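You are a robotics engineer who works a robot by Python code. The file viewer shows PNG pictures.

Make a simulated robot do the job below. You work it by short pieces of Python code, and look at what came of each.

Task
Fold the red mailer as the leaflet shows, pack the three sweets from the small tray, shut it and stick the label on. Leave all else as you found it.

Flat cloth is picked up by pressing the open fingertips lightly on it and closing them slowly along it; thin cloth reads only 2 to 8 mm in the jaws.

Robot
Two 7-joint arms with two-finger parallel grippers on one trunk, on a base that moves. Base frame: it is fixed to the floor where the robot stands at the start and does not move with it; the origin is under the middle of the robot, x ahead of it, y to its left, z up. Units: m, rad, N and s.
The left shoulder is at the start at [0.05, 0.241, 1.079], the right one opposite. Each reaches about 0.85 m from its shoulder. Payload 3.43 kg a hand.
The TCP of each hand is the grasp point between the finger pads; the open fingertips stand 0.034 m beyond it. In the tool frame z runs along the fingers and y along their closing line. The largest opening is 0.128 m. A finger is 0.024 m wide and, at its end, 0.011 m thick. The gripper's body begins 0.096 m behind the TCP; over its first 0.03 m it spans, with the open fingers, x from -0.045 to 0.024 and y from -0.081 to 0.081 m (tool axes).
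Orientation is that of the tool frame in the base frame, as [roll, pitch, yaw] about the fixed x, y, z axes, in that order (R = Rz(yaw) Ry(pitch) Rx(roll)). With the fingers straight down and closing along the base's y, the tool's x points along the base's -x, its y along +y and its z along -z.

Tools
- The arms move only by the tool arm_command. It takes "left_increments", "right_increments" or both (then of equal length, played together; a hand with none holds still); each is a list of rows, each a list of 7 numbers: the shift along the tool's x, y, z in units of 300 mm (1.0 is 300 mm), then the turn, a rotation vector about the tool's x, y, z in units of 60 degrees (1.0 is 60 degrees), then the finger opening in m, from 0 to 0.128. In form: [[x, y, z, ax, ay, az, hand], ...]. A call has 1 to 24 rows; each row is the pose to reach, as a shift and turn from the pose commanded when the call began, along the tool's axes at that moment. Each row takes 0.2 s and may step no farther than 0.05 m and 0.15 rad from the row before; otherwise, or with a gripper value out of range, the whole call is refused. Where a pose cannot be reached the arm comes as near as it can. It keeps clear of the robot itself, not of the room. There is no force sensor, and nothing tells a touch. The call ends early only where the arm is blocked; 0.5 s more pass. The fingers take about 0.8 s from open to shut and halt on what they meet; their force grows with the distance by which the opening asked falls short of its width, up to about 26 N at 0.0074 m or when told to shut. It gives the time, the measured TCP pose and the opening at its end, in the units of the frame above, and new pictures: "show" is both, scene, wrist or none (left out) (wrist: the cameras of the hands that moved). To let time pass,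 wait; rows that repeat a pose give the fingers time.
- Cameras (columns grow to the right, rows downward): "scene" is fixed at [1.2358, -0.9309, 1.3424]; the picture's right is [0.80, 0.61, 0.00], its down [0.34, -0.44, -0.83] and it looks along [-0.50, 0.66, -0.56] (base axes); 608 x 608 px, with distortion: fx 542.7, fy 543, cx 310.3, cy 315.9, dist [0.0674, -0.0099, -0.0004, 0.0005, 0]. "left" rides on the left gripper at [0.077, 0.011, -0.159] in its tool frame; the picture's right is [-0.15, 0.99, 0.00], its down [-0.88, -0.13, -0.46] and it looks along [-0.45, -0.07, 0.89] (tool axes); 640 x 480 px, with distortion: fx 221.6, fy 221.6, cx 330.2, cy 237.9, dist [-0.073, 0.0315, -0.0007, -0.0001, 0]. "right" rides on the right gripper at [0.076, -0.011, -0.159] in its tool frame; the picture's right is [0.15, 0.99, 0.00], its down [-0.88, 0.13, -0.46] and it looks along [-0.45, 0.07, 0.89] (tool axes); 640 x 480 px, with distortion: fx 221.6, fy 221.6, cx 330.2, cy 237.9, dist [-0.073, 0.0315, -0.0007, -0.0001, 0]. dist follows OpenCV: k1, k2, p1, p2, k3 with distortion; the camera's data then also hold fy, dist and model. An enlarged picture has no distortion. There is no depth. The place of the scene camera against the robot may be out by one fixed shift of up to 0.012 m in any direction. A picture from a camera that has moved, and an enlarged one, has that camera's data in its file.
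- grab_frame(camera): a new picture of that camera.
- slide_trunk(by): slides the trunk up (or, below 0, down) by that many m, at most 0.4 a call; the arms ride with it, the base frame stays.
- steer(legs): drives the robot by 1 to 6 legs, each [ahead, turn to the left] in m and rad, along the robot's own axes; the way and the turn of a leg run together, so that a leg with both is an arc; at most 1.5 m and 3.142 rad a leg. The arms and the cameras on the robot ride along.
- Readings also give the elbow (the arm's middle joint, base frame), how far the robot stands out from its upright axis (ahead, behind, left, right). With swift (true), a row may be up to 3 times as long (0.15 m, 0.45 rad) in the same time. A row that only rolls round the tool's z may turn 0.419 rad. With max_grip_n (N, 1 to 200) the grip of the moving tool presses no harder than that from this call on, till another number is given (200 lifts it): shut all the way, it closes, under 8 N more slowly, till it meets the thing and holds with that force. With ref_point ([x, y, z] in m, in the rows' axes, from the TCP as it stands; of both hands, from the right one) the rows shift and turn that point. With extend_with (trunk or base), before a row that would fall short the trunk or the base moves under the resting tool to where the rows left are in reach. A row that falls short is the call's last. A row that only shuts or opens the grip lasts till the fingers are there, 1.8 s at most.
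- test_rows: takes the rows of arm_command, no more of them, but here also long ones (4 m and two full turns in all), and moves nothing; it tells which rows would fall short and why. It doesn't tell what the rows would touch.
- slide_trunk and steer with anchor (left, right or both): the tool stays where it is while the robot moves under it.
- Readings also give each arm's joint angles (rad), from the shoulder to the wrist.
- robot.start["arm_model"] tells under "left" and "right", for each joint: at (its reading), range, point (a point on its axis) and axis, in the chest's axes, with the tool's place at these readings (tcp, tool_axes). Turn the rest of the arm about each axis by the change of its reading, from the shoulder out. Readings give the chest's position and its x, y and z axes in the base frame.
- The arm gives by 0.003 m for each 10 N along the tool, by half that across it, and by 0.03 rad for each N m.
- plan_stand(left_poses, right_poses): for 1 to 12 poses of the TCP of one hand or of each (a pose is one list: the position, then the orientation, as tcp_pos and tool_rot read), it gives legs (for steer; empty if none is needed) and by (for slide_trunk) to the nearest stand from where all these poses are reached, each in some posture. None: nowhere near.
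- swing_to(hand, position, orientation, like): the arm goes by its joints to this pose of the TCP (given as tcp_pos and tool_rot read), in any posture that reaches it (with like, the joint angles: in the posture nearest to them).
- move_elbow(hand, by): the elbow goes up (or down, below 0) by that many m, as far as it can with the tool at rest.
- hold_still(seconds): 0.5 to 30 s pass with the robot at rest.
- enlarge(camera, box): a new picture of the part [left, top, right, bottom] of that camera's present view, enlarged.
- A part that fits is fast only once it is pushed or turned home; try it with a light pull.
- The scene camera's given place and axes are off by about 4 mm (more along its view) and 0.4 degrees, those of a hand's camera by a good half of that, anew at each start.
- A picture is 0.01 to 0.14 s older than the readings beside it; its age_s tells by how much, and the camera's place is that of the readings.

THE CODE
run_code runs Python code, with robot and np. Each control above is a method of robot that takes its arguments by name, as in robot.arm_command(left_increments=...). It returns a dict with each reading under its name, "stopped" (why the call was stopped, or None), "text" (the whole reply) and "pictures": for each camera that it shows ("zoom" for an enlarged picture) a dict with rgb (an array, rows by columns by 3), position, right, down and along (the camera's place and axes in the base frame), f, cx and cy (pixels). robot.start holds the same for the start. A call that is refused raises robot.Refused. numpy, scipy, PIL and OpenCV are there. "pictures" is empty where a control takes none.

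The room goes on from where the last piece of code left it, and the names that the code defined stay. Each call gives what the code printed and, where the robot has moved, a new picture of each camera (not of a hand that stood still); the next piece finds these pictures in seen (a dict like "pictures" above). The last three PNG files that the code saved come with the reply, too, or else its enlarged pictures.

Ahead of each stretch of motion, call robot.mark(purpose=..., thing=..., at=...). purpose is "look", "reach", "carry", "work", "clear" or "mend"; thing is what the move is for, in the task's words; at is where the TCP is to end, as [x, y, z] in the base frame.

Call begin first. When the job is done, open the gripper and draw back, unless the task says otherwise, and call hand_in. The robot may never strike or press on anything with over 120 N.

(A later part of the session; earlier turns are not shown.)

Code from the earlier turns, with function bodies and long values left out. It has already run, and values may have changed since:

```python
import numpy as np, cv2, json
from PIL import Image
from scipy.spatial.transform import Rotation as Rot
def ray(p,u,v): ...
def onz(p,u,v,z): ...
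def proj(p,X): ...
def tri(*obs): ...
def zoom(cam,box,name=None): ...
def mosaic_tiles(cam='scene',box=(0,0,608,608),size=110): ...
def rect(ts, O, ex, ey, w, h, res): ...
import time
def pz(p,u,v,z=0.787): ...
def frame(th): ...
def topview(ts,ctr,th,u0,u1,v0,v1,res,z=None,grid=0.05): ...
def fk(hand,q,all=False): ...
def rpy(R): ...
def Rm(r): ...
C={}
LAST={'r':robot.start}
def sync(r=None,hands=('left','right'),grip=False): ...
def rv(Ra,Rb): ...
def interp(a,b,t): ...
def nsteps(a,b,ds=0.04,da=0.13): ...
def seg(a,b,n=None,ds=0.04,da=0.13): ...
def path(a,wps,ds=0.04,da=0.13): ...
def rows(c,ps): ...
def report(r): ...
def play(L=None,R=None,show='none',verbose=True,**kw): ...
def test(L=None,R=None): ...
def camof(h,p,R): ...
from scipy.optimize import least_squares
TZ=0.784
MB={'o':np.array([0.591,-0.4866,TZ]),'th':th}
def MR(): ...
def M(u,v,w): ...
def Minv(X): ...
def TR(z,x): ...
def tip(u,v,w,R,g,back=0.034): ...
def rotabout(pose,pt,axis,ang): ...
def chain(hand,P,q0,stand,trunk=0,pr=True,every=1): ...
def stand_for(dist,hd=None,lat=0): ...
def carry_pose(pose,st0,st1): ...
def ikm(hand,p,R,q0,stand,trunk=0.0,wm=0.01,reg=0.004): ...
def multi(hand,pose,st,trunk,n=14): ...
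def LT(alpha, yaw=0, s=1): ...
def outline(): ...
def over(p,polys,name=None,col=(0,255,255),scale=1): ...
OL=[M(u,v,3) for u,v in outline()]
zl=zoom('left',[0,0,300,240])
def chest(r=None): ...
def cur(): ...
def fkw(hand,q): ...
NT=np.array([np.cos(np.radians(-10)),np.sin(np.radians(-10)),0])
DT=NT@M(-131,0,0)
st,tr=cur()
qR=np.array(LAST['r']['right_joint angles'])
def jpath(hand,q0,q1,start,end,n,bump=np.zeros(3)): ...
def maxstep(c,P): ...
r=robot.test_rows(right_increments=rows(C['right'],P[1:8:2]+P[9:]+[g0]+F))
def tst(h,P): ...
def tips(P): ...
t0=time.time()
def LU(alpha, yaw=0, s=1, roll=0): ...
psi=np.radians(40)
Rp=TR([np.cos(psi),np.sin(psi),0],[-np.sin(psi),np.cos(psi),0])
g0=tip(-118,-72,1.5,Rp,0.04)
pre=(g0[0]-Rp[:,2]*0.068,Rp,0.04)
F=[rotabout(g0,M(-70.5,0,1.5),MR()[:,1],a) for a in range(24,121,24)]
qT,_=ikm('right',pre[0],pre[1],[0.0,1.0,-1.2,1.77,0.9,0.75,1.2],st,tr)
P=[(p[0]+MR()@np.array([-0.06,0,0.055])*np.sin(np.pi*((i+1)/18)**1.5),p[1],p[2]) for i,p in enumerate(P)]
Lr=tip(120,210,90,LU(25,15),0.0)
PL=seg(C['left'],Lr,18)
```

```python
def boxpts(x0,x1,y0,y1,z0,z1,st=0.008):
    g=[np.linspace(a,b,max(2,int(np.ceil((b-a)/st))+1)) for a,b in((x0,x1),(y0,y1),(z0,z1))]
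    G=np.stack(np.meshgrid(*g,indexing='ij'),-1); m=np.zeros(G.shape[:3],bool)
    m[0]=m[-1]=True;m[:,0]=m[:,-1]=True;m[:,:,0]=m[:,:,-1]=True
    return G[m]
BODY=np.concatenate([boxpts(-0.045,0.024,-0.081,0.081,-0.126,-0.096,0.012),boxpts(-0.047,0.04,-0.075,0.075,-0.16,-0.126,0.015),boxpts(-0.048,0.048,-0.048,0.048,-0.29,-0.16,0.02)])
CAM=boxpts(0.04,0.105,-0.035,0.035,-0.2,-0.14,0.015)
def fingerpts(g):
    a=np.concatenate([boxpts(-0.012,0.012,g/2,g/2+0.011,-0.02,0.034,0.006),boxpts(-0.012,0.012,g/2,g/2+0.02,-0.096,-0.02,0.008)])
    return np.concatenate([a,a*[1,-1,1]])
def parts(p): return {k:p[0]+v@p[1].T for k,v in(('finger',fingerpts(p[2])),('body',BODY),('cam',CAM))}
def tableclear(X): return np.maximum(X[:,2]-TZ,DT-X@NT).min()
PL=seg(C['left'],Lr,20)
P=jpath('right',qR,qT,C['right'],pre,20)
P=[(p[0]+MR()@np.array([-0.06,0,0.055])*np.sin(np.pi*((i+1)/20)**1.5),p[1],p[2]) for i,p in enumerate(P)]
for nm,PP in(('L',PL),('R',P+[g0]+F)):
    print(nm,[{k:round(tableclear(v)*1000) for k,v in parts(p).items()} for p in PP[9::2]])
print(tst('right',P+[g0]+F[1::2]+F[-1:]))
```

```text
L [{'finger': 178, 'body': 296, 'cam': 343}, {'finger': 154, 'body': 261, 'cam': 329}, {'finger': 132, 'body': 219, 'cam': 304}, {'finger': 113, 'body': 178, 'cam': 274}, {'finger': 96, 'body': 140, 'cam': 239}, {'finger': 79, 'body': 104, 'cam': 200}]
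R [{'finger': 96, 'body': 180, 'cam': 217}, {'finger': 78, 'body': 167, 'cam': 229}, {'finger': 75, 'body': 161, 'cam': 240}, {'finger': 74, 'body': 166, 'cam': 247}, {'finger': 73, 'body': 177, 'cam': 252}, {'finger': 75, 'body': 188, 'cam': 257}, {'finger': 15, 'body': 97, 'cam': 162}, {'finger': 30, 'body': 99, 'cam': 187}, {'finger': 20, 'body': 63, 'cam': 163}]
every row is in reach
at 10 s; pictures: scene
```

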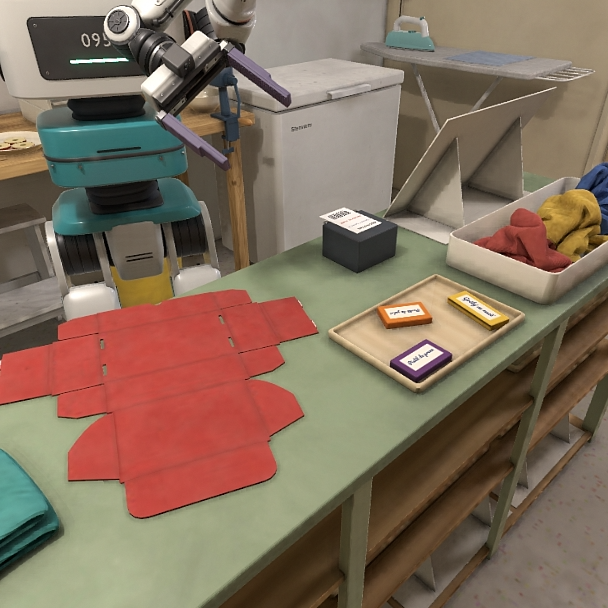

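```python
robot.mark(purpose='reach',thing='red mailer front wall',at=g0[0].tolist())
r=play(L=PL,R=P)
zr=zoom('right',[200,100,460,295]); over(zr,[OL,[M(-131,0,0)+np.array([0.1736,0.9848,0])*k for k in(-0.3,0.3)]],'a.png',scale=1.5)
pl=robot.grab_frame(camera='left')['pictures']['left']; over(pl,[OL],'b.png',scale=1.5)
```

```text
t=15.1 stopped=None
 left p=[ 0.8137 -0.3419  0.8884] err(mm)=[ 1.5 -0.5  0. ] rot(deg)=[-0.   0.1  0.3] g=0.0000 q=[ 1.18  0.68 -1.47  0.67 -0.44  1.22 -1.77]
 right p=[ 0.3529 -0.5021  0.7857] err(mm)=[ 1.1 -1.4  0.2] rot(deg)=[ 0.2  0.1 -0.2] g=0.0398 q=[ 0.05  1.02 -1.38  1.84  1.08  0.89  1.  ]
at 15 s; pictures: scene, right, left, a.png, b.png
```

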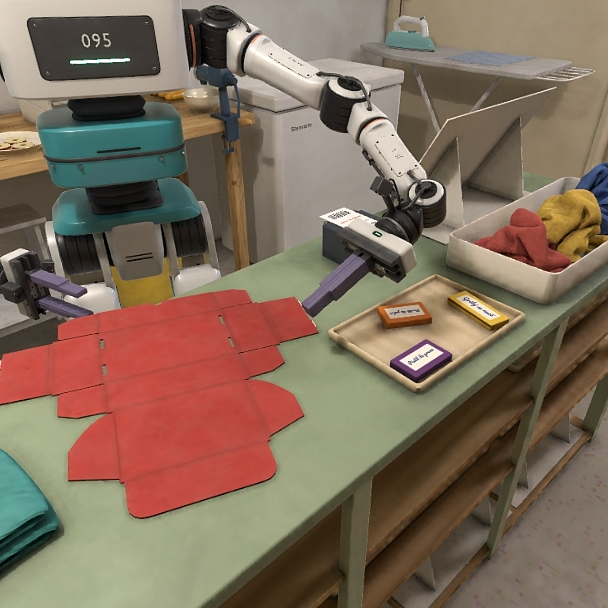

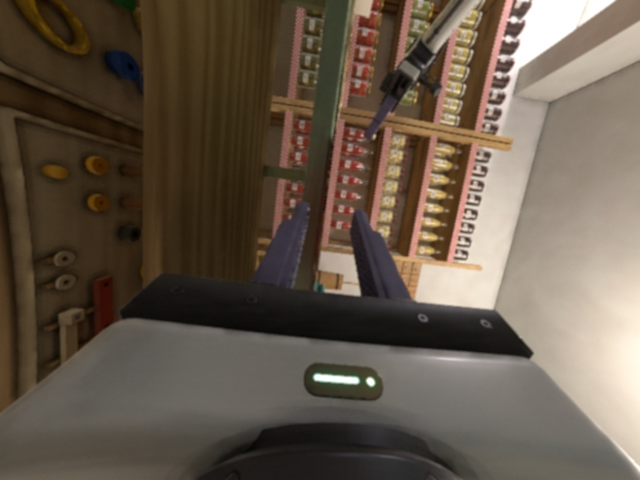

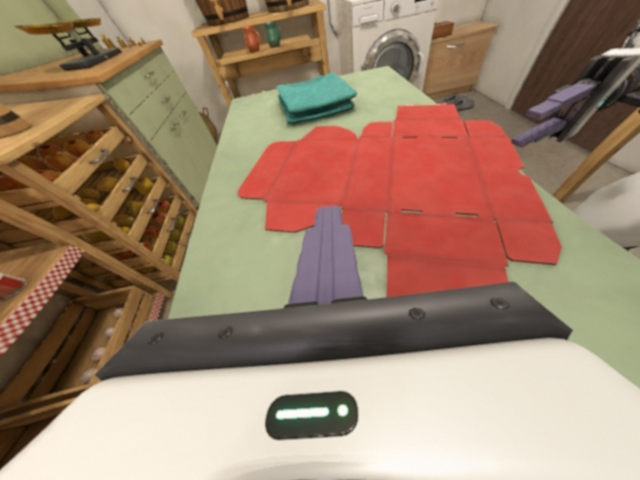

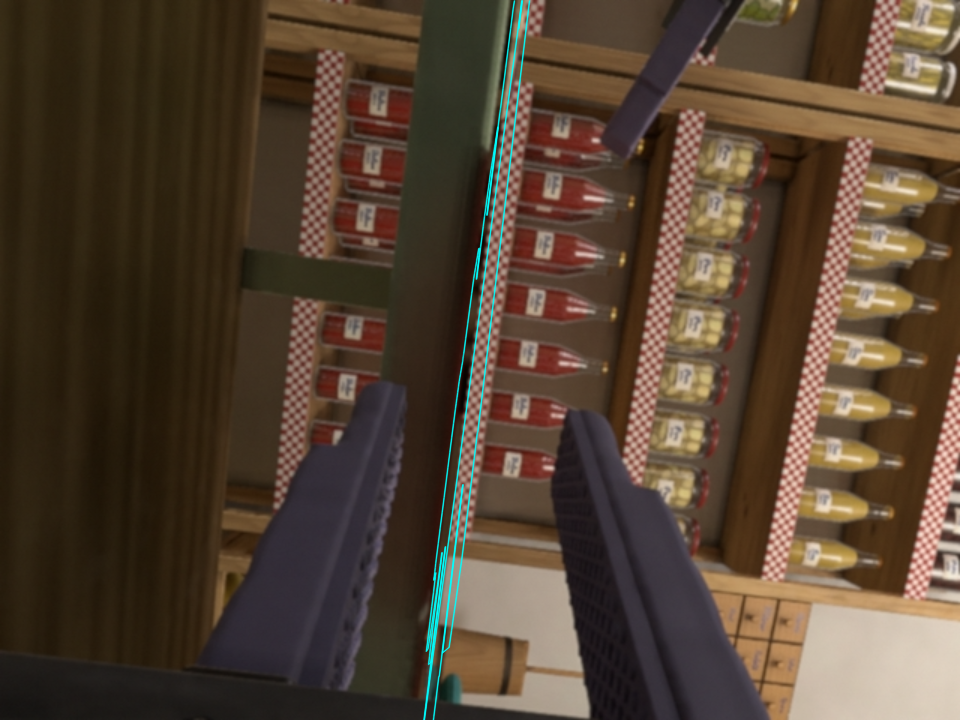

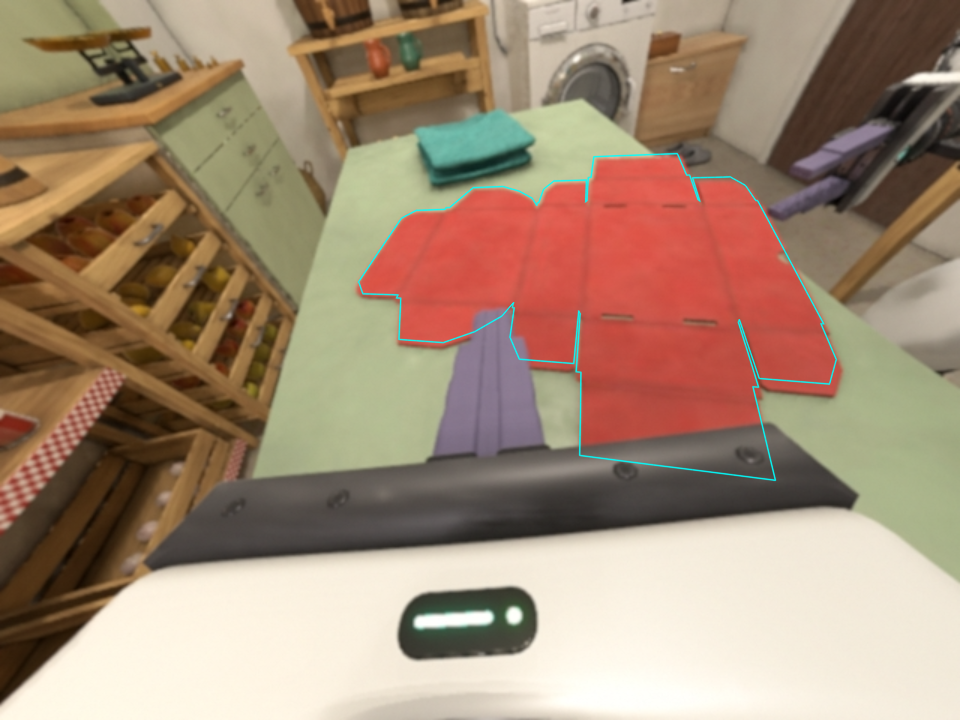

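```python
def meas(h,r=None):
    r=r or LAST['r']; return (np.array(r[h+'_tcp_pos']),Rm(r[h+'_tool_rot']),r[h+'_gripper_width'])
def fingerlines(p):
    out=[];g=p[2]
    for s in(1,-1):
        y0,y1=s*g/2,s*(g/2+0.011)
        e=[[-0.012,y0,0.034],[0.012,y0,0.034],[0.012,y1,0.034],[-0.012,y1,0.034],[-0.012,y0,0.034]]
        out.append(p[0]+np.array(e)@p[1].T)
        for a in e[:4]: out.append(p[0]+np.array([a,[a[0],a[1],0.0]])@p[1].T)
    return out
z1=zoom('scene',[280,260,380,360]); a=over(z1,fingerlines(meas('left'))+[OL])
z2=zoom('scene',[20,250,120,350]); b=over(z2,fingerlines(meas('right'))+[OL])
Image.fromarray(np.hstack([a,b])).save('a.png')
z3=zoom('left',[280,180,386,260]); a=over(z3,fingerlines(meas('left'))+[OL])
z4=zoom('left',[480,80,586,160]); b=over(z4,fingerlines(meas('right'))+[OL])
Image.fromarray(np.hstack([a,b])).save('b.png')
z5=zoom('right',[280,180,386,260]); a=over(z5,fingerlines(meas('right')))
z6=zoom('right',[330,80,436,160]); b=over(z6,fingerlines(meas('left')))
Image.fromarray(np.hstack([a,b])).save('c.png')
```

```text
at 15 s; pictures: a.png, b.png, c.png
```

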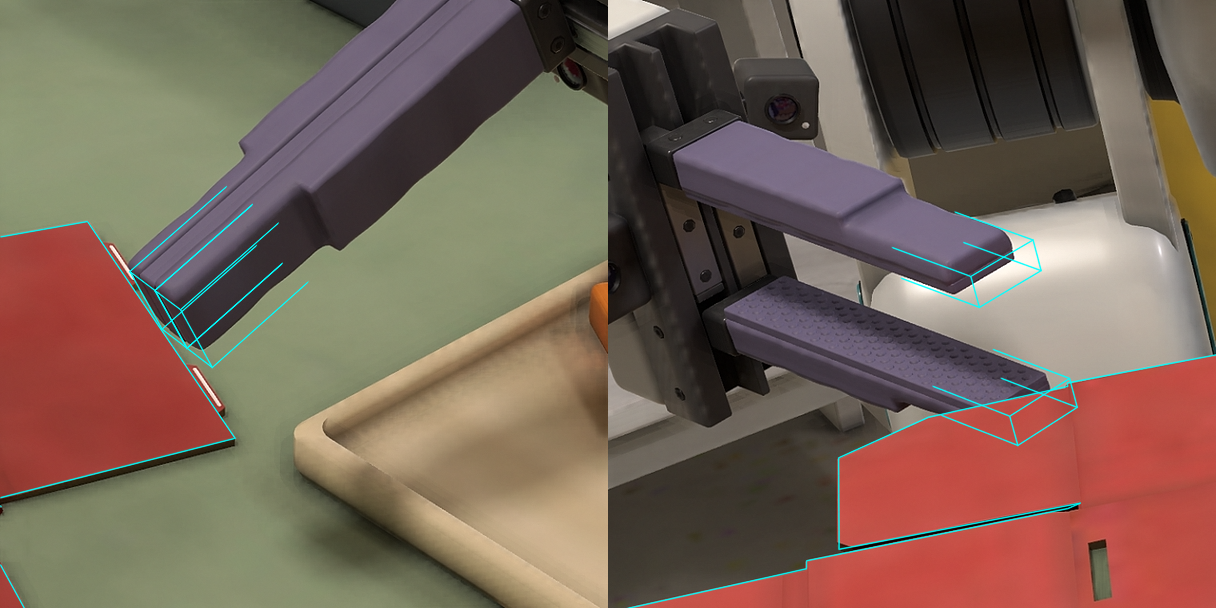

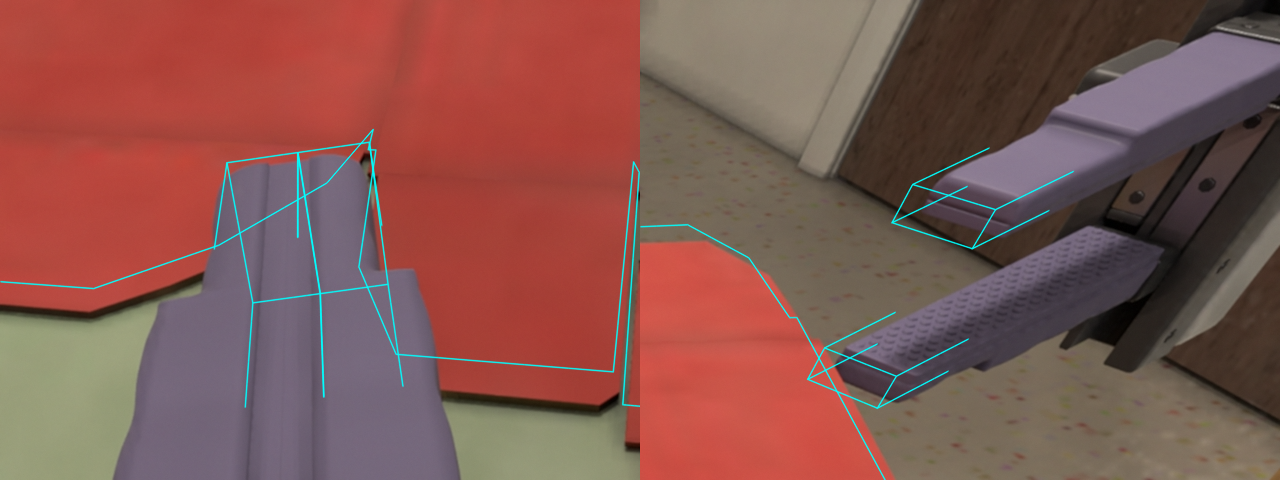

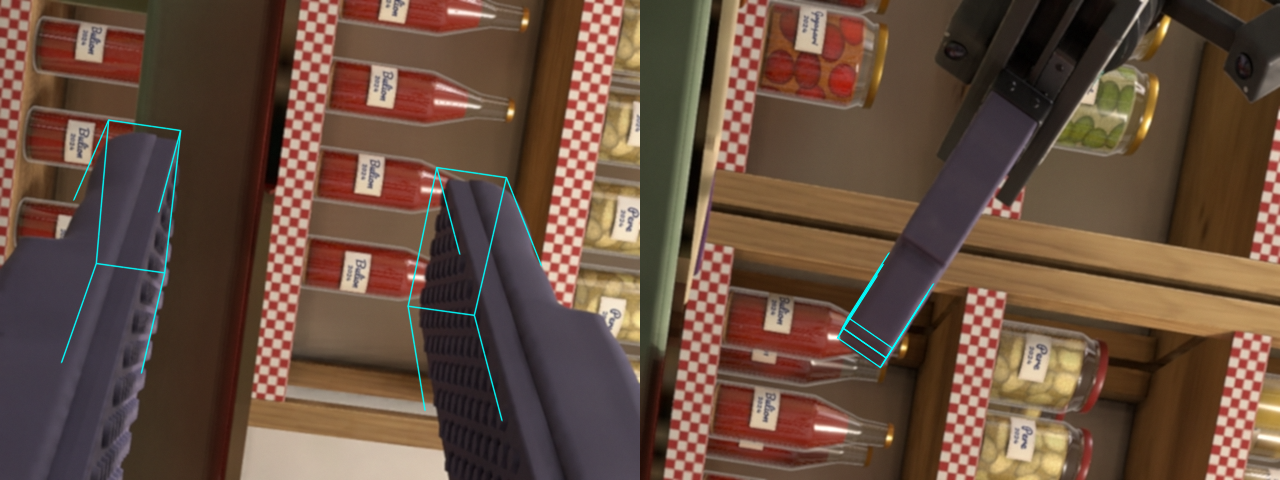

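```python
from scipy.ndimage import map_coordinates
zL1=zoom('left',[230,90,440,260]); zL2=zoom('left',[380,90,590,290]); zR1=zoom('right',[280,40,390,300])
zS=zoom('scene',[0,270,340,540])
def redness(p):
    im=p['rgb'].astype(float); return (im[...,0]-im[...,1])
def edgeobs(p,pts,nrm,rng_px):
    # returns measured pixel of the bright red boundary near projected pts
    red=cv2.GaussianBlur(redness(p),(0,0),0.7); uv=proj(p,pts); uv2=proj(p,pts+nrm*0.001); out=[]
    tg=proj(p,pts+np.cross([0,0,1],nrm)*0.001)-uv; tg/=np.linalg.norm(tg,axis=1,keepdims=True)
    n=np.stack([-tg[:,1],tg[:,0]],1); n*=np.sign(((uv2-uv)*n).sum(1))[:,None]
    s=np.arange(-rng_px,rng_px+0.01,0.25);H,W=red.shape
    for i in range(len(pts)):
        L=uv[i]+s[:,None]*n[i]
        if L.min()<1 or L[:,0].max()>W-2 or L[:,1].max()>H-2: continue
        v=map_coordinates(red,[L[:,1],L[:,0]],order=1)
        if v[0]<60 or v[-1]>25: continue
        rgb=p['rgb'][int(L[-1,1]),int(L[-1,0])].astype(int)
        if not(rgb[1]>rgb[0]+3 and rgb[1]>rgb[2]+12): continue
        hi=np.median(v[:8]); thr=(hi+max(v[-1],-10))/2; k=np.argmax(v<thr)
        if k==0: continue
        t=s[k-1]+0.25*(v[k-1]-thr)/(v[k-1]-v[k]); out.append((i,uv[i]+t*n[i],n[i]))
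    return out
ol=np.array(outline()); SP=[];SN=[]
for i in range(len(ol)-1):
    a,b=ol[i],ol[i+1];Ln=np.linalg.norm(b-a)
    if Ln<22 or (138<a[0]<199 and 138<b[0]<199 and abs(a[0]-b[0])>1) or min(a[0],b[0])>=320 and abs(a[0]-b[0])>1: continue
    t=(b-a)/Ln
    for k in np.arange(8,Ln-7,9): SP.append([*(a+t*k),3]); SN.append([-t[1],t[0],0])
SP=np.array(SP);SN=np.array(SN)
print(SP[0],SN[0])
views=[('scene',zS,6),('left',robot.start['pictures']['left'],3),('right',robot.start['pictures']['right'],4),('left',zl,20),('left',zL1,20),('left',zL2,20)]
EO=[]
for cam,p,rg in views:
    o=edgeobs(p,np.array([M(*s) for s in SP]),SN@MR().T,rg); EO.append(o); print(cam,len(o))
```

```text
[-138.5    8.     3. ] [-1.  0.  0.]
scene 103
left 29
right 21
left 55
left 63
left 41
at 15 s; pictures: 110_zoom.png, 111_zoom.png, 112_zoom.png
```

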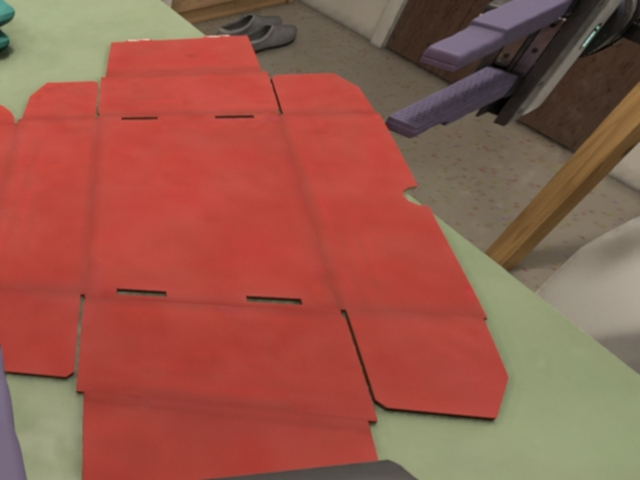

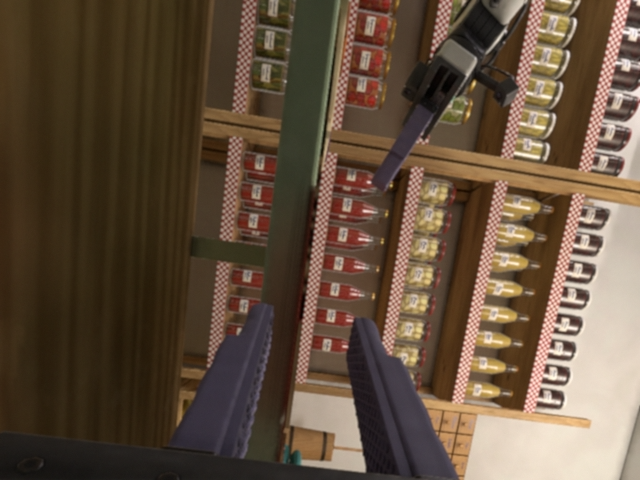

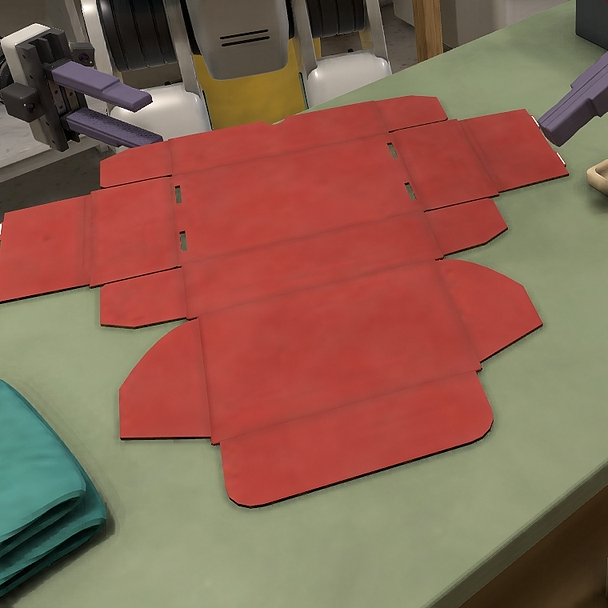

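```python
def corr(p,x,cam):
    # x: shift(3, in camera axes) and turn(3, camera axes)
    A=np.stack([p['right'],p['down'],p['along']],1); q=dict(p)
    q['position']=p['position']+A@x[:3]; B=A@Rot.from_rotvec(x[3:6]).as_matrix()
    q['right'],q['down'],q['along']=B[:,0],B[:,1],B[:,2]; return q
mL,mR=meas('left'),meas('right')
# finger step corners: (camera, picture, hand pose, sign x, sign y, u, v)
print(Minv(mR[0]+mR[1][:,1]*0.05)-Minv(mR[0]), Minv(mL[0]+mL[1][:,1]*0.05)-Minv(mL[0]))
FO=[('scene',z2,mR,-1,1,230,218),('scene',z2,mR,1,1,295,180),('left',z4,mR,1,1,492,141),('left',z4,mR,-1,1,418,113),
    ('scene',z1,mL,1,-1,306,187),('scene',z1,mL,-1,-1,341,248),('scene',z1,mL,1,1,241,147),
    ('left',z3,mL,1,-1,160,303),('left',z3,mL,1,1,415,270),('right',z6,mL,1,1,263,238),('right',z6,mL,-1,1,302,260),
    ('right',z5,mR,1,-1,22,240),('right',z5,mR,1,1,604,315)]
CI={'scene':0,'left':6,'right':12}
grp=[None,0,1,2,3,3]
def res(x,pr=False):
    out=[]; o=MB['o']+x[18:21]; Rz=Rot.from_euler('z',MB['th']+x[21]).as_matrix(); X=o+(SP*[1+x[22],1+x[22],1]/1000)@Rz.T
    for (cam,p,rg),eo,g in zip(views,EO,grp):
        c=x[CI[cam]:CI[cam]+6].copy()
        if g is not None: c=c+x[26+6*g:32+6*g]
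        q=corr(p,c,cam); idx=[e[0] for e in eo]; uv=proj(q,X[idx]); d=((uv-np.array([e[1] for e in eo]))*np.array([e[2] for e in eo])).sum(1)
        dist=np.linalg.norm(X[idx]-p['position'],axis=1); dm=d*dist/p['f']*1000
        if pr: print(cam,'rms mm',np.sqrt((dm**2).mean()))
        out.append(dm/1.0*np.sqrt(min(1,25/len(dm))))
    for cam,p,m,sx,sy,u,v in FO:
        c=x[CI[cam]:CI[cam]+6]; X=m[0]+m[1]@np.array([sx*(0.0115+x[23]),sy*(m[2]/2+0.018+x[24]),-0.008+x[25]])
        d=(proj(corr(p,c,cam),X)[0]-[u,v])*np.linalg.norm(X-p['position'])/p['f']*1000
        if pr: print(cam,np.round(d,1))
        out.append(d/(0.6 if np.linalg.norm(X-p['position'])<0.25 else 1.3))
    out+= [x[0:3]/0.008,x[3:6]/0.006,x[6:9]/0.002,x[9:12]/0.004,x[12:15]/0.002,x[15:18]/0.004,[x[23]/0.001,x[24]/0.005,x[25]/0.01]]
    for g in range(4): out+=[x[26+6*g:29+6*g]/0.0007,x[29+6*g:32+6*g]/0.002]
    return np.concatenate(out)
sol=least_squares(res,np.zeros(50),loss='soft_l1',x_scale=0.001); x=sol.x; res(x,True)
print('scene',x[:3]*1000,np.degrees(x[3:6]));print('left',x[6:9]*1000,np.degrees(x[9:12]));print('right',x[12:15]*1000,np.degrees(x[15:18]))
print('blank',MR().T@x[18:21]*1000,np.degrees(x[21]),x[22],'step',x[23:26]*1000)
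for g in range(4): print(x[26+6*g:29+6*g]*1000,np.degrees(x[29+6*g:32+6*g]))
```

```text
[ 0.1742 -0.1152 49.9996] [-48.2375 -13.1583   0.0547]
scene rms mm 0.33477399682847564
left rms mm 0.20502574749728197
right rms mm 1.1883610138266507
left rms mm 0.7468342407335603
left rms mm 0.6295410302929049
left rms mm 0.8368402488241623
scene [ 1.3 -0.3]
scene [-0.6  1.4]
left [-0.1 -2.5]
left [-3.9  0.8]
scene [1.7 0.7]
scene [-0.3 -0.6]
scene [-0.7 -2. ]
left [0.2 0.4]
left [0.9 0.2]
right [24.8  7.1]
right [-16.7 -19.3]
right [ 0.1 -0.3]
right [-0.4  0.3]
scene [1.9524 2.1779 4.8864] [-0.0287  0.0863  0.1517]
left [ 0.8713 -1.2372  5.9301] [-0.0401 -0.0176 -0.2459]
right [-1.0536 -0.271   2.0883] [-0.0213  0.0849 -0.0237]
blank [-1.1042  4.0029 -3.6804] -0.33357609952152256 -0.00043240358071443 step [-0.3114 -2.4965 -4.3035]
[ 0.0555 -0.0495  0.1029] [-0.0399  0.07    0.192 ]
[0.263  0.0351 0.0991] [-0.0155  0.0543 -0.0196]
[-0.0548 -0.1419 -0.1239] [ 0.0874  0.161  -0.0261]
[-0.2716 -0.438  -0.2098] [ 0.0246 -0.0378  0.0001]
at 15 s; pictures: none, as the robot has not moved
```

```python
FO[9]=('right',z6,mL,-1,1,263,238);FO[10]=('right',z6,mL,1,1,302,260)
sol=least_squares(res,np.zeros(50),loss='soft_l1',x_scale=0.001); x=sol.x; res(x,True)
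print('scene',x[:3]*1000,np.degrees(x[3:6]));print('left',x[6:9]*1000,np.degrees(x[9:12]));print('right',x[12:15]*1000,np.degrees(x[15:18]))
print('blank',MR().T@x[18:21]*1000,np.degrees(x[21]),x[22],'step',x[23:26]*1000)
CAL={k:x[i:i+6].copy() for k,i in CI.items()}
o=MB['o']+x[18:21]; Rz=Rot.from_euler('z',MB['th']+x[21]).as_matrix()
OLn=[o+Rz@np.array([u,v,3])/1000 for u,v in outline()]; OLb=[o+Rz@np.array([u,v,0])/1000 for u,v in outline()]
a=over(corr(z5,CAL['right'],0),[OLn,OLb]+fingerlines(mR)); b=over(corr(z4,CAL['left'],0),[OLn]+fingerlines(mR))
Image.fromarray(np.hstack([a,b])).save('a.png')
Image.fromarray(np.clip(z5['rgb'].astype(float)**0.6*255**0.4,0,255).astype(np.uint8)).save('b.png')
print(Minv(z5['position']))
```

```text
scene rms mm 0.3335074679243608
left rms mm 0.21091514680001486
right rms mm 1.1974135314177523
left rms mm 0.7506531660608525
left rms mm 0.6225815081829433
left rms mm 0.835740575140616
scene [ 1.3 -0.2]
scene [-0.2  1.3]
left [-0.  -2.1]
left [-4.8  0.9]
scene [1.5 0.6]
scene [-0.3 -0.3]
scene [-1.  -2.1]
left [0.  0.3]
left [1. 0.]
right [-0.3 -3.7]
right [1.5 0.3]
right [ 0.2 -0.3]
right [-1.   0.2]
scene [0.9483 2.6509 4.9926] [-0.0141  0.138   0.1763]
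left [ 0.8398 -1.6242  5.9499] [-0.0492 -0.0165 -0.2261]
right [-1.4413 -0.1187  0.3296] [0.1744 0.3041 0.0285]
blank [-1.4611  3.841  -4.0162] -0.3697243402233439 -4.470884422023426e-06 step [-0.0386 -2.3569 -3.7553]
[-366.611  -181.6797   -8.3   ]
at 15 s; pictures: a.png, b.png
```

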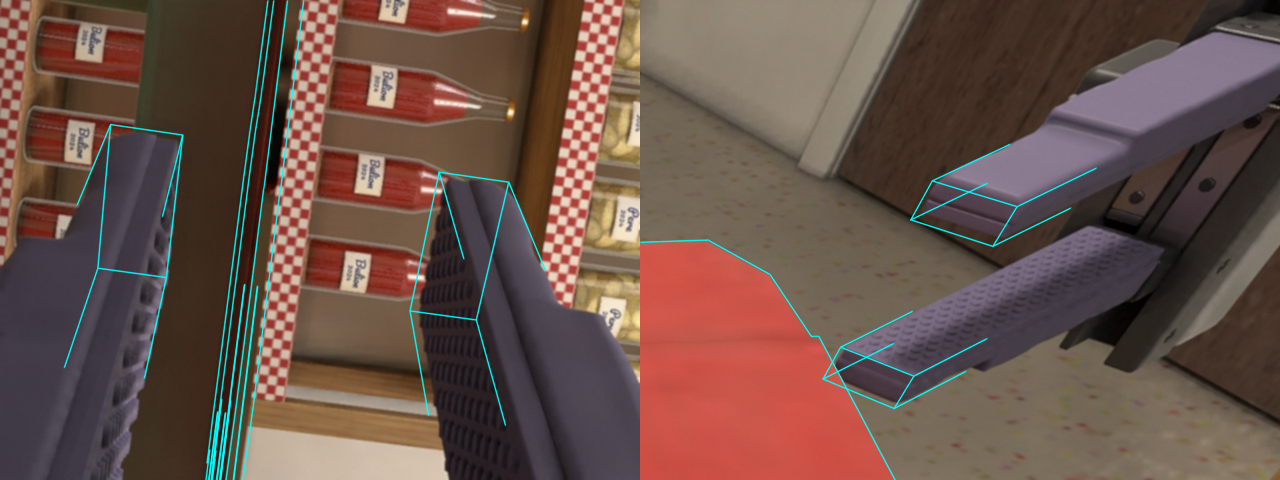

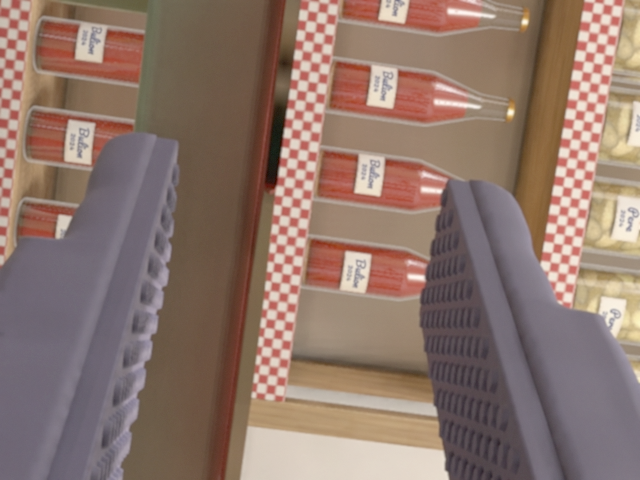

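```python
MB['o']=MB['o']+x[18:21]; MB['o'][2]=0.7805; MB['th']+=x[21]; TZ=0.7805; DT=NT@M(-131,0,0)
_zoom=zoom
def Z(cam,box,name=None): return corr(_zoom(cam,box,name),CAL[cam],cam)
def G(cam): return corr(robot.grab_frame(camera=cam)['pictures'][cam],CAL[cam],cam)
sync()
C['left']=(C['left'][0],C['left'][1],0.0)
Rp=TR([np.cos(psi),np.sin(psi),0],[-np.sin(psi),np.cos(psi),0])
g0=tip(-115,-72,1.5,Rp,0.026)
P=seg(C['right'],g0,3); g0=(g0[0],g0[1],0.0)
def fw(a,lift=0.0):
    p=rotabout(g0,M(-70.5,0,2),MR()[:,1],a); return (p[0]+[0,0,lift],p[1],0.0)
F=[fw(a,0.0015*a/84) for a in range(7,85,7)]
print(tst('right',P+F))
robot.mark(purpose='reach',thing='red mailer front wall',at=g0[0].tolist())
r=play(R=P+[g0])
if r['right_gripper_width']>0.0005 and not r['stopped']:
    robot.mark(purpose='work',thing='red mailer front wall',at=F[-1][0].tolist())
    r=play(R=F)
zL2=Z('left',[380,60,600,280],'a.png')
```

```text
every row is in reach
t=17.4 stopped=None
 left p=[ 0.8137 -0.342   0.8885] err(mm)=[ 0.  -0.1  0.1] rot(deg)=[ 0.  -0.  -0.1] g=0.0000 q=[ 1.18  0.67 -1.47  0.67 -0.44  1.22 -1.77]
 right p=[ 0.4202 -0.4876  0.7818] err(mm)=[-2.2 -0.3 -0.2] rot(deg)=[-0.  -0.3  0. ] g=0.0023 q=[ 0.15  0.86 -1.35  1.77  1.17  0.76  0.94]
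t=21.2 stopped=None
 left p=[ 0.8137 -0.3421  0.8881] err(mm)=[ 0.  -0.2 -0.3] rot(deg)=[ 0.1 -0.   0. ] g=0.0000 q=[ 1.18  0.67 -1.47  0.67 -0.44  1.22 -1.77]
 right p=[ 0.474  -0.5193  0.8564] err(mm)=[-1.5  1.2  2.3] rot(deg)=[-0.1 -0.4  0.4] g=0.0025 q=[ 0.31  0.42 -0.32  1.92  1.11 -1.58  2.15]
at 21 s; pictures: scene, right, a.png
```

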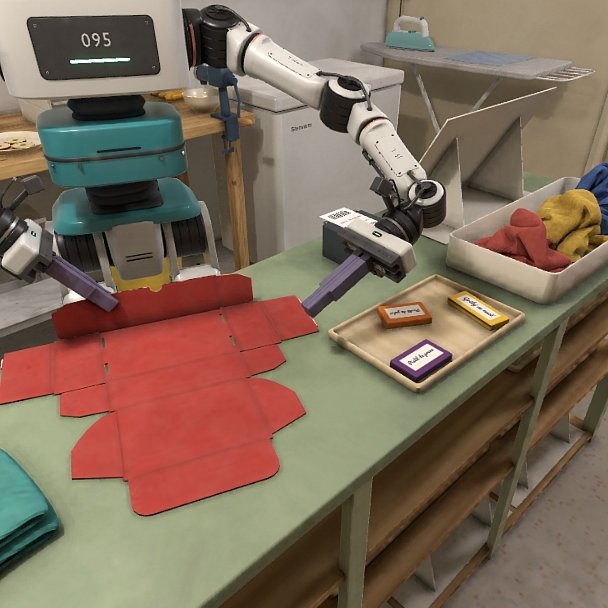

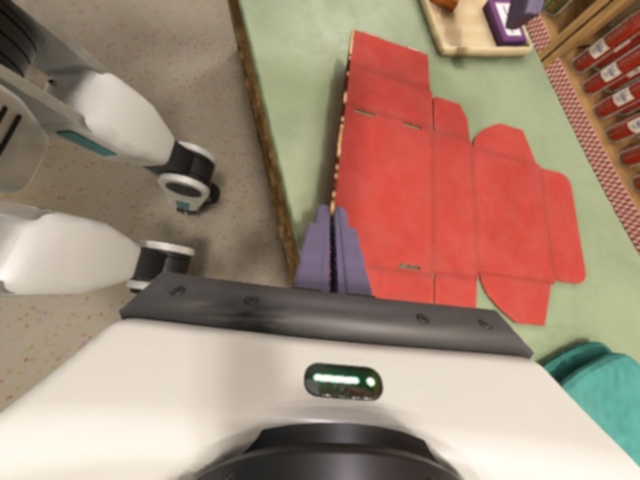

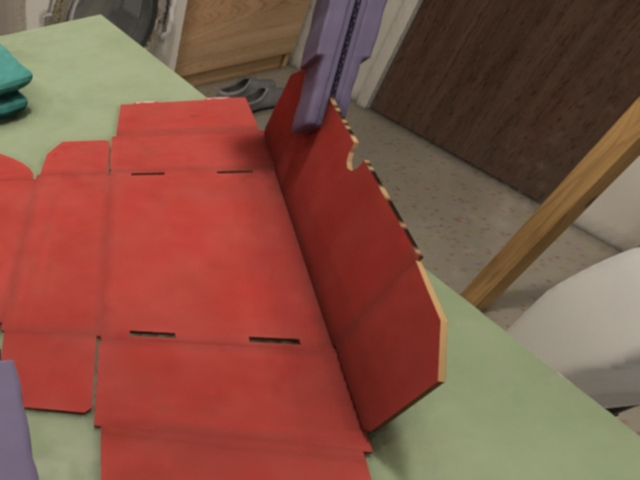

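```python
def mir(poly,s): return [(u,v*s) for u,v in poly]
def sym(h): return h+[(u,-v) for u,v in h[::-1]]
HW=3.0
PAN={'base':(None,None,None,sym([(-70.5,109),(70.5,109)])),
 'F':('base',(-70.5,0),(0,1,0),sym([(-70.5,105.5),(-138.5,105.5)])),
 'B':('base',(70.5,0),(0,-1,0),sym([(70.5,105.5),(138.5,105.5)])),
 'D':('B',(138.5,0),(0,-1,0),sym([(138.5,98),(273.5,98)])),
 'K':('D',(273.5,0),(0,-1,0),sym([(273.5,93),(318,93),(328,89),(334,81),(336.5,72)]))}
for n,s in(('L',1),('R',-1)):
    PAN['F'+n]=('F',(0,105.5*s),(s,0,0),mir([(-72,105.5),(-73,166),(-76,170),(-121,170),(-134,145),(-136.5,105.5)],s))
    PAN['B'+n]=('B',(0,105.5*s),(s,0,0),mir([(72,105.5),(73,166),(76,170),(121,170),(134,145),(136.5,105.5)],s))
    PAN['S'+n]=('base',(0,109*s),(s,0,0),mir([(-70.5,109),(-70.5,178.5),(70.5,178.5),(70.5,109)],s))
    PAN['T'+n]=('S'+n,(0,178.5*s),(s,0,0),mir([(-66.5,178.5),(-66.5,185),(66.5,185),(66.5,178.5)],s))
    PAN['I'+n]=('T'+n,(0,185*s),(s,0,0),mir([(-66.5,185),(-63.5,252),(-50,252),(-49,255),(-24,255),(-23,252),(23,252),(24,255),(49,255),(50,252),(63.5,252),(66.5,185)],s))
    PAN['D'+n]=('D',(0,98*s),(s,0,0),mir([(141,98),(142,106),(147,118),(157,130),(170,141),(198,157.5),(246,157.5),(268,98)],s))
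def boxT(ang,base=None):
    T={'base':base if base is not None else (MR(),MB['o'])}
    for k,(par,pt,ax,_) in PAN.items():
        if par is None: continue
        R,t=T[par]; Q=Rot.from_rotvec(np.array(ax)*np.radians(ang.get(k,0))).as_matrix(); p=np.array([pt[0],pt[1],HW])/1000
        T[k]=(R@Q,t+R@(p-Q@p))
    return T
def bp(T,k,u,v,w=3): return T[k][1]+T[k][0]@np.array([u,v,w])/1000
def boxlines(ang,base=None,w=3,keys=None):
    T=boxT(ang,base); return [[bp(T,k,u,v,w) for u,v in PAN[k][3]+PAN[k][3][:1]] for k in (keys or PAN)]
zS=Z('scene',[0,250,340,540])
a=over(zL2,boxlines({'F':84})); b=over(zS,boxlines({'F':84}))
Image.fromarray(a).save('b.png'); Image.fromarray(b).save('c.png')
c0=C['right']
def lift(gam,back):
    p=rotabout(c0,M(336.5,0,0),MR()[:,1],gam); return (p[0]-MR()[:,0]*back,p[1],0.0)
P=[lift(17*t,0.035*t) for t in np.linspace(0,1,8)[1:]]
print(tips(P),tst('right',P))
robot.mark(purpose='work',thing='red mailer back wall',at=P[-1][0].tolist())
r=play(R=P)
zL2=Z('left',[230,20,600,300],'a.png')
```

```text
[(-78, -72, 65), (-80, -72, 82), (-81, -72, 100), (-82, -72, 117), (-81, -72, 133), (-80, -72, 150), (-79, -72, 166)] every row is in reach
t=23.1 stopped=None
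 left p=[ 0.8135 -0.3419  0.8882] err(mm)=[-0.2  0.  -0.2] rot(deg)=[ 0.  -0.  -0.1] g=0.0000 q=[ 1.18  0.67 -1.47  0.67 -0.44  1.22 -1.77]
 right p=[ 0.4771 -0.5211  0.9721] err(mm)=[-2.4  1.9 -0.1] rot(deg)=[-0.4 -0.2  0.1] g=0.0025 q=[ 0.76  0.53 -0.5   1.79  1.54 -1.75  2.57]
at 23 s; pictures: scene, right, b.png, c.png, a.png
```

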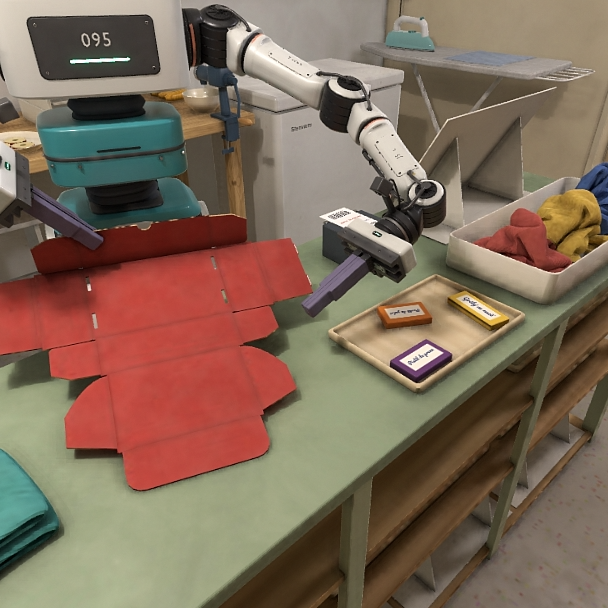

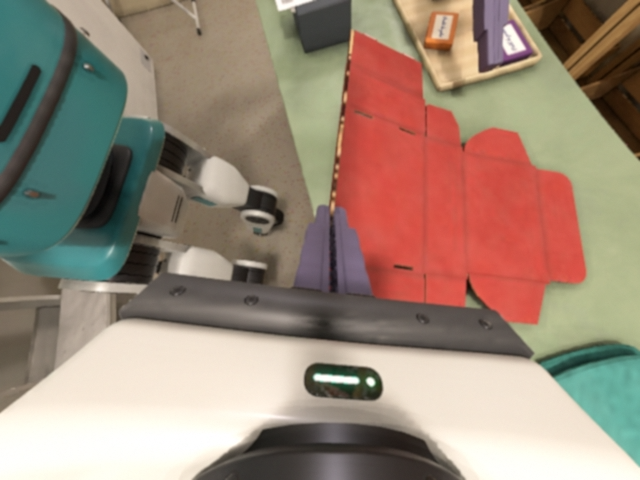

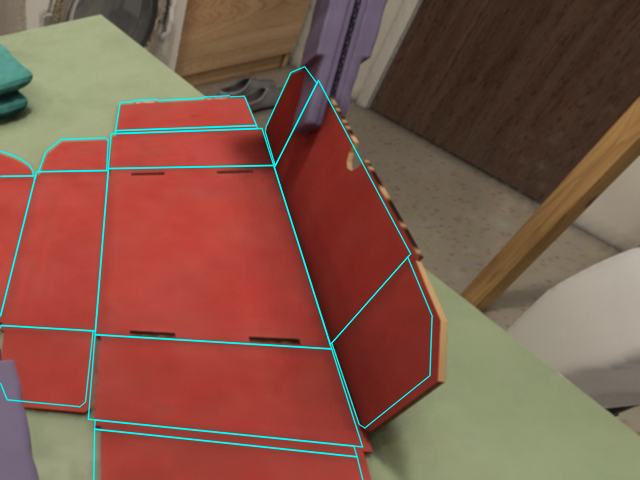

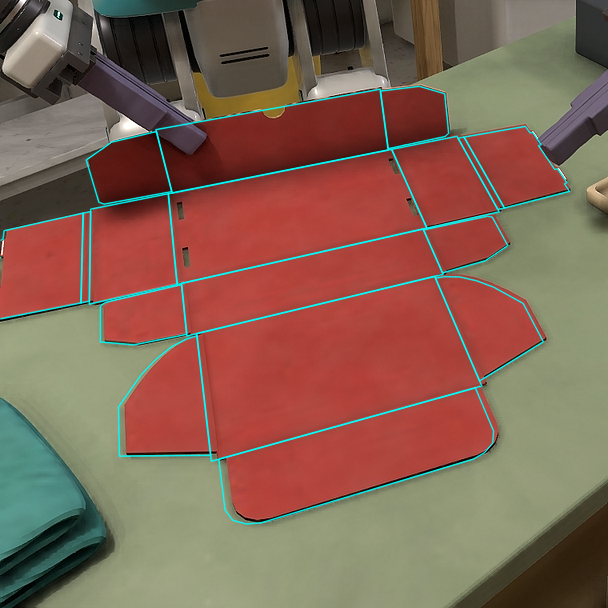

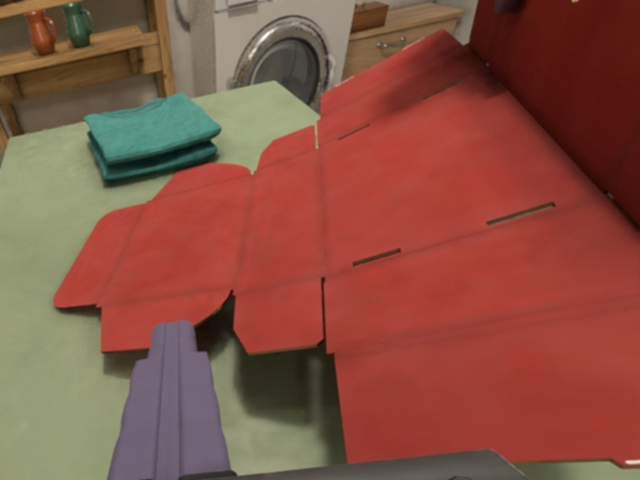

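```python
def fit(obs,ang0,free,base0=None,dof=(0,1,2,3,4,5),extra=None,pr=True):
    base0=base0 or (MR(),MB['o'])
    def unpack(x):
        d=np.zeros(6); d[list(dof)]=x[:len(dof)]
        b=(base0[0]@Rot.from_rotvec(np.radians(d[3:])).as_matrix(),base0[1]+base0[0]@d[:3]/1000)
        a=dict(ang0); 
        for i,k in enumerate(free): a[k]=ang0.get(k,0)+x[len(dof)+i]
        return a,b
    def f(x,show=False):
        a,b=unpack(x);T=boxT(a,b);out=[]
        for p,k,uvw,px in obs:
            X=bp(T,k,*uvw); d=(proj(p,X)[0]-px)*np.linalg.norm(X-p['position'])/p['f']*1000; out+=list(d)
            if show and np.linalg.norm(d)>2.0: print('  res',k,uvw,np.round(d,1))
        if extra: out+=list(extra(T))
        return np.array(out+list(x*0.003))
    s=least_squares(f,np.zeros(len(dof)+len(free)),loss='soft_l1'); a,b=unpack(s.x)
    if pr:
        o=f(s.x,True); print({k:round(float(a[k]),1) for k in free},'base at',np.round(Minv(b[1]),1),'rot',np.round(np.degrees(Rot.from_matrix(MR().T@b[0]).as_rotvec()),1),'rms %.2f'%np.sqrt((o[:2*len(obs)]**2).mean()))
    return a,b
ps=G('scene')
obs=[(zL2,'D',(273.5,98),(100,305)),(zL2,'DL',(246,157.5),(102,350)),(zL2,'D',(139,98),(233,290)),(zL2,'BL',(121,170),(246,350)),(zL2,'base',(71,106),(324,279)),(zL2,'SL',(70.5,178.5),(327,352)),
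(zL2,'base',(36,102),(377,257)),(zL2,'base',(-36,102),(521,213)),(zL2,'base',(36,-102),(353,133)),(zL2,'base',(-36,-102),(440,92)),(zL2,'IR',(63.5,-252),(322,95)),(zL2,'IR',(-63.5,-252),(443,30)),
(ps,'IL',(-63.5,252),(291,238)),(ps,'IL',(63.5,252),(313,293)),(ps,'DR',(246,-157.5),(66,448)),(ps,'DL',(246,157.5),(296,389)),(ps,'BR',(121,-170),(51,375)),(ps,'BL',(121,170),(278,325)),(ps,'D',(273.5,-98),(118,452))]
A,Bs=fit(obs,{'F':80},['B','D','DL','DR','SL','SR','BL','BR'],base0=(MR()@Rot.from_euler('y',25,degrees=True).as_matrix(),M(-30,0,80)))
T=boxT(A,Bs)
for k,uv in[('base',(-70.5,0)),('B',(70.5,100)),('B',(105,100)),('D',(138.5,98)),('D',(180,98)),('D',(273.5,98)),('BL',(121,170)),('BL',(73,170)),('DL',(170,141)),('DL',(198,157))]: print(k,uv,np.round(Minv(bp(T,k,*uv,0))))
over(ps,boxlines(A,Bs),'a.png',scale=1.6); over(zL2,boxlines(A,Bs),'b.png')
```

```text
res D (273.5, 98) [-4.2  0.5]
  res DL (246, 157.5) [-0.8  2.2]
  res base (71, 106) [-0.7 -2.3]
  res base (-36, 102) [-2.2  1.2]
  res base (-36, -102) [ 2.5 -0.2]
{'B': 4.8, 'D': 8.4, 'DL': -2.0, 'DR': -0.2, 'SL': -1.0, 'SR': 0.2, 'BL': 3.9, 'BR': 4.8} base at [-28.5   2.   88.2] rot [ 0.2 23.9  0.1] rms 1.22
base (-70.5, 0) [-93.   2. 117.]
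B (70.5, 100) [ 36. 102.  60.]
B (105, 100) [ 69. 102.  49.]
D (138.5, 98) [101. 100.  37.]
D (180, 98) [142. 100.  30.]
D (273.5, 98) [233. 100.  12.]
BL (121, 170) [ 85. 172.  48.]
BL (73, 170) [ 40. 172.  63.]
DL (170, 141) [131. 143.  30.]
DL (198, 157) [159. 159.  25.]
at 23 s; pictures: a.png, b.png
```

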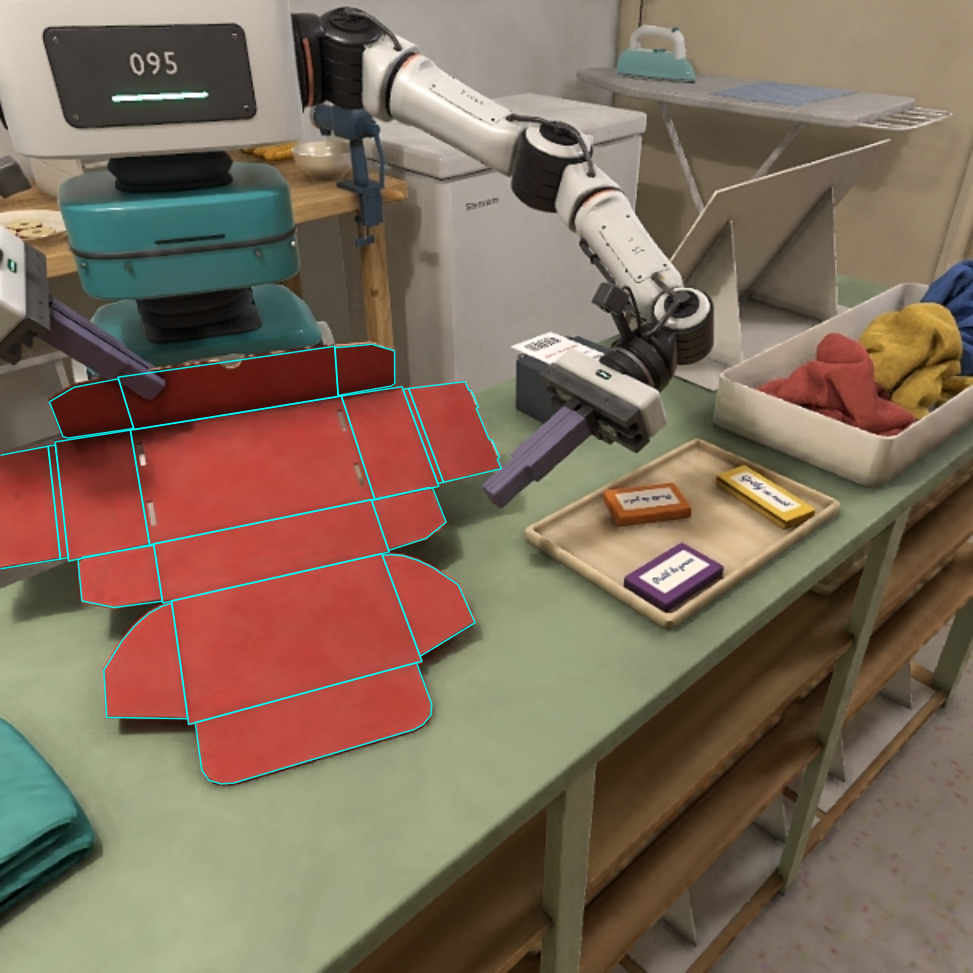

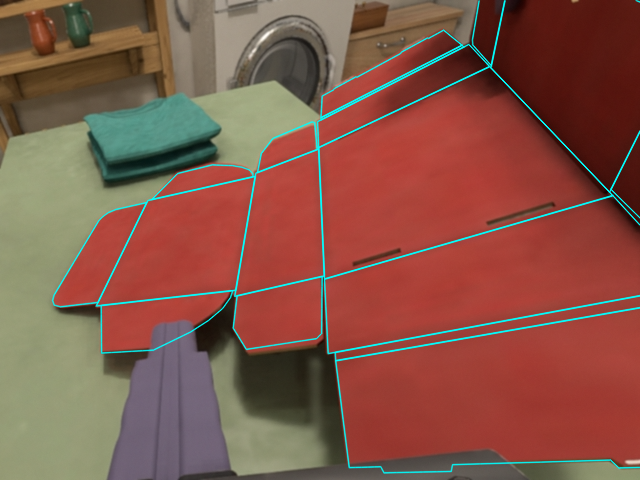

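```python
from matplotlib.path import Path as MP
from scipy.spatial import cKDTree
def fingerpts(g):
    a=np.concatenate([boxpts(-0.012,0.012,g/2,g/2+0.011,-0.012,0.033,0.003),boxpts(-0.012,0.012,g/2,g/2+0.016,-0.04,-0.012,0.004),boxpts(-0.012,0.012,g/2,g/2+0.02,-0.096,-0.04,0.004)])
    return np.concatenate([a,a*[1,-1,1]])
def pandist(T,k,X):
    R,t=T[k]; Y=(X-t)@R*1000; poly=np.array(PAN[k][3],float)
    ins=MP(poly).contains_points(Y[:,:2]); d2=np.full(len(Y),1e9)
    for i in range(len(poly)):
        a,b=poly[i],poly[(i+1)%len(poly)]; e=b-a; tt=np.clip((Y[:,:2]-a)@e/(e@e+1e-9),0,1); d2=np.minimum(d2,np.linalg.norm(Y[:,:2]-a-tt[:,None]*e,axis=1))
    dz=np.abs(Y[:,2]-1.5)-1.5
    return np.where(ins,dz,np.hypot(d2,np.maximum(dz,0))).min()
def clear(p,T,thr=15,skip=()):
    out={}
    for nm,X in parts(p).items():
        d=tableclear(X)*1000
        if d<thr: out[nm+'-table']=round(d)
        for k in PAN:
            if k in skip: continue
            d=pandist(T,k,X)
            if d<thr: out[nm+'-'+k]=round(d)
    return out
```

```text
Traceback (most recent call last):
  File "code33", line 2, in <module>
    from matplotlib.path import Path as MP
ModuleNotFoundError: No module named 'matplotlib'
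at 23 s; pictures: none, as the robot has not moved
```

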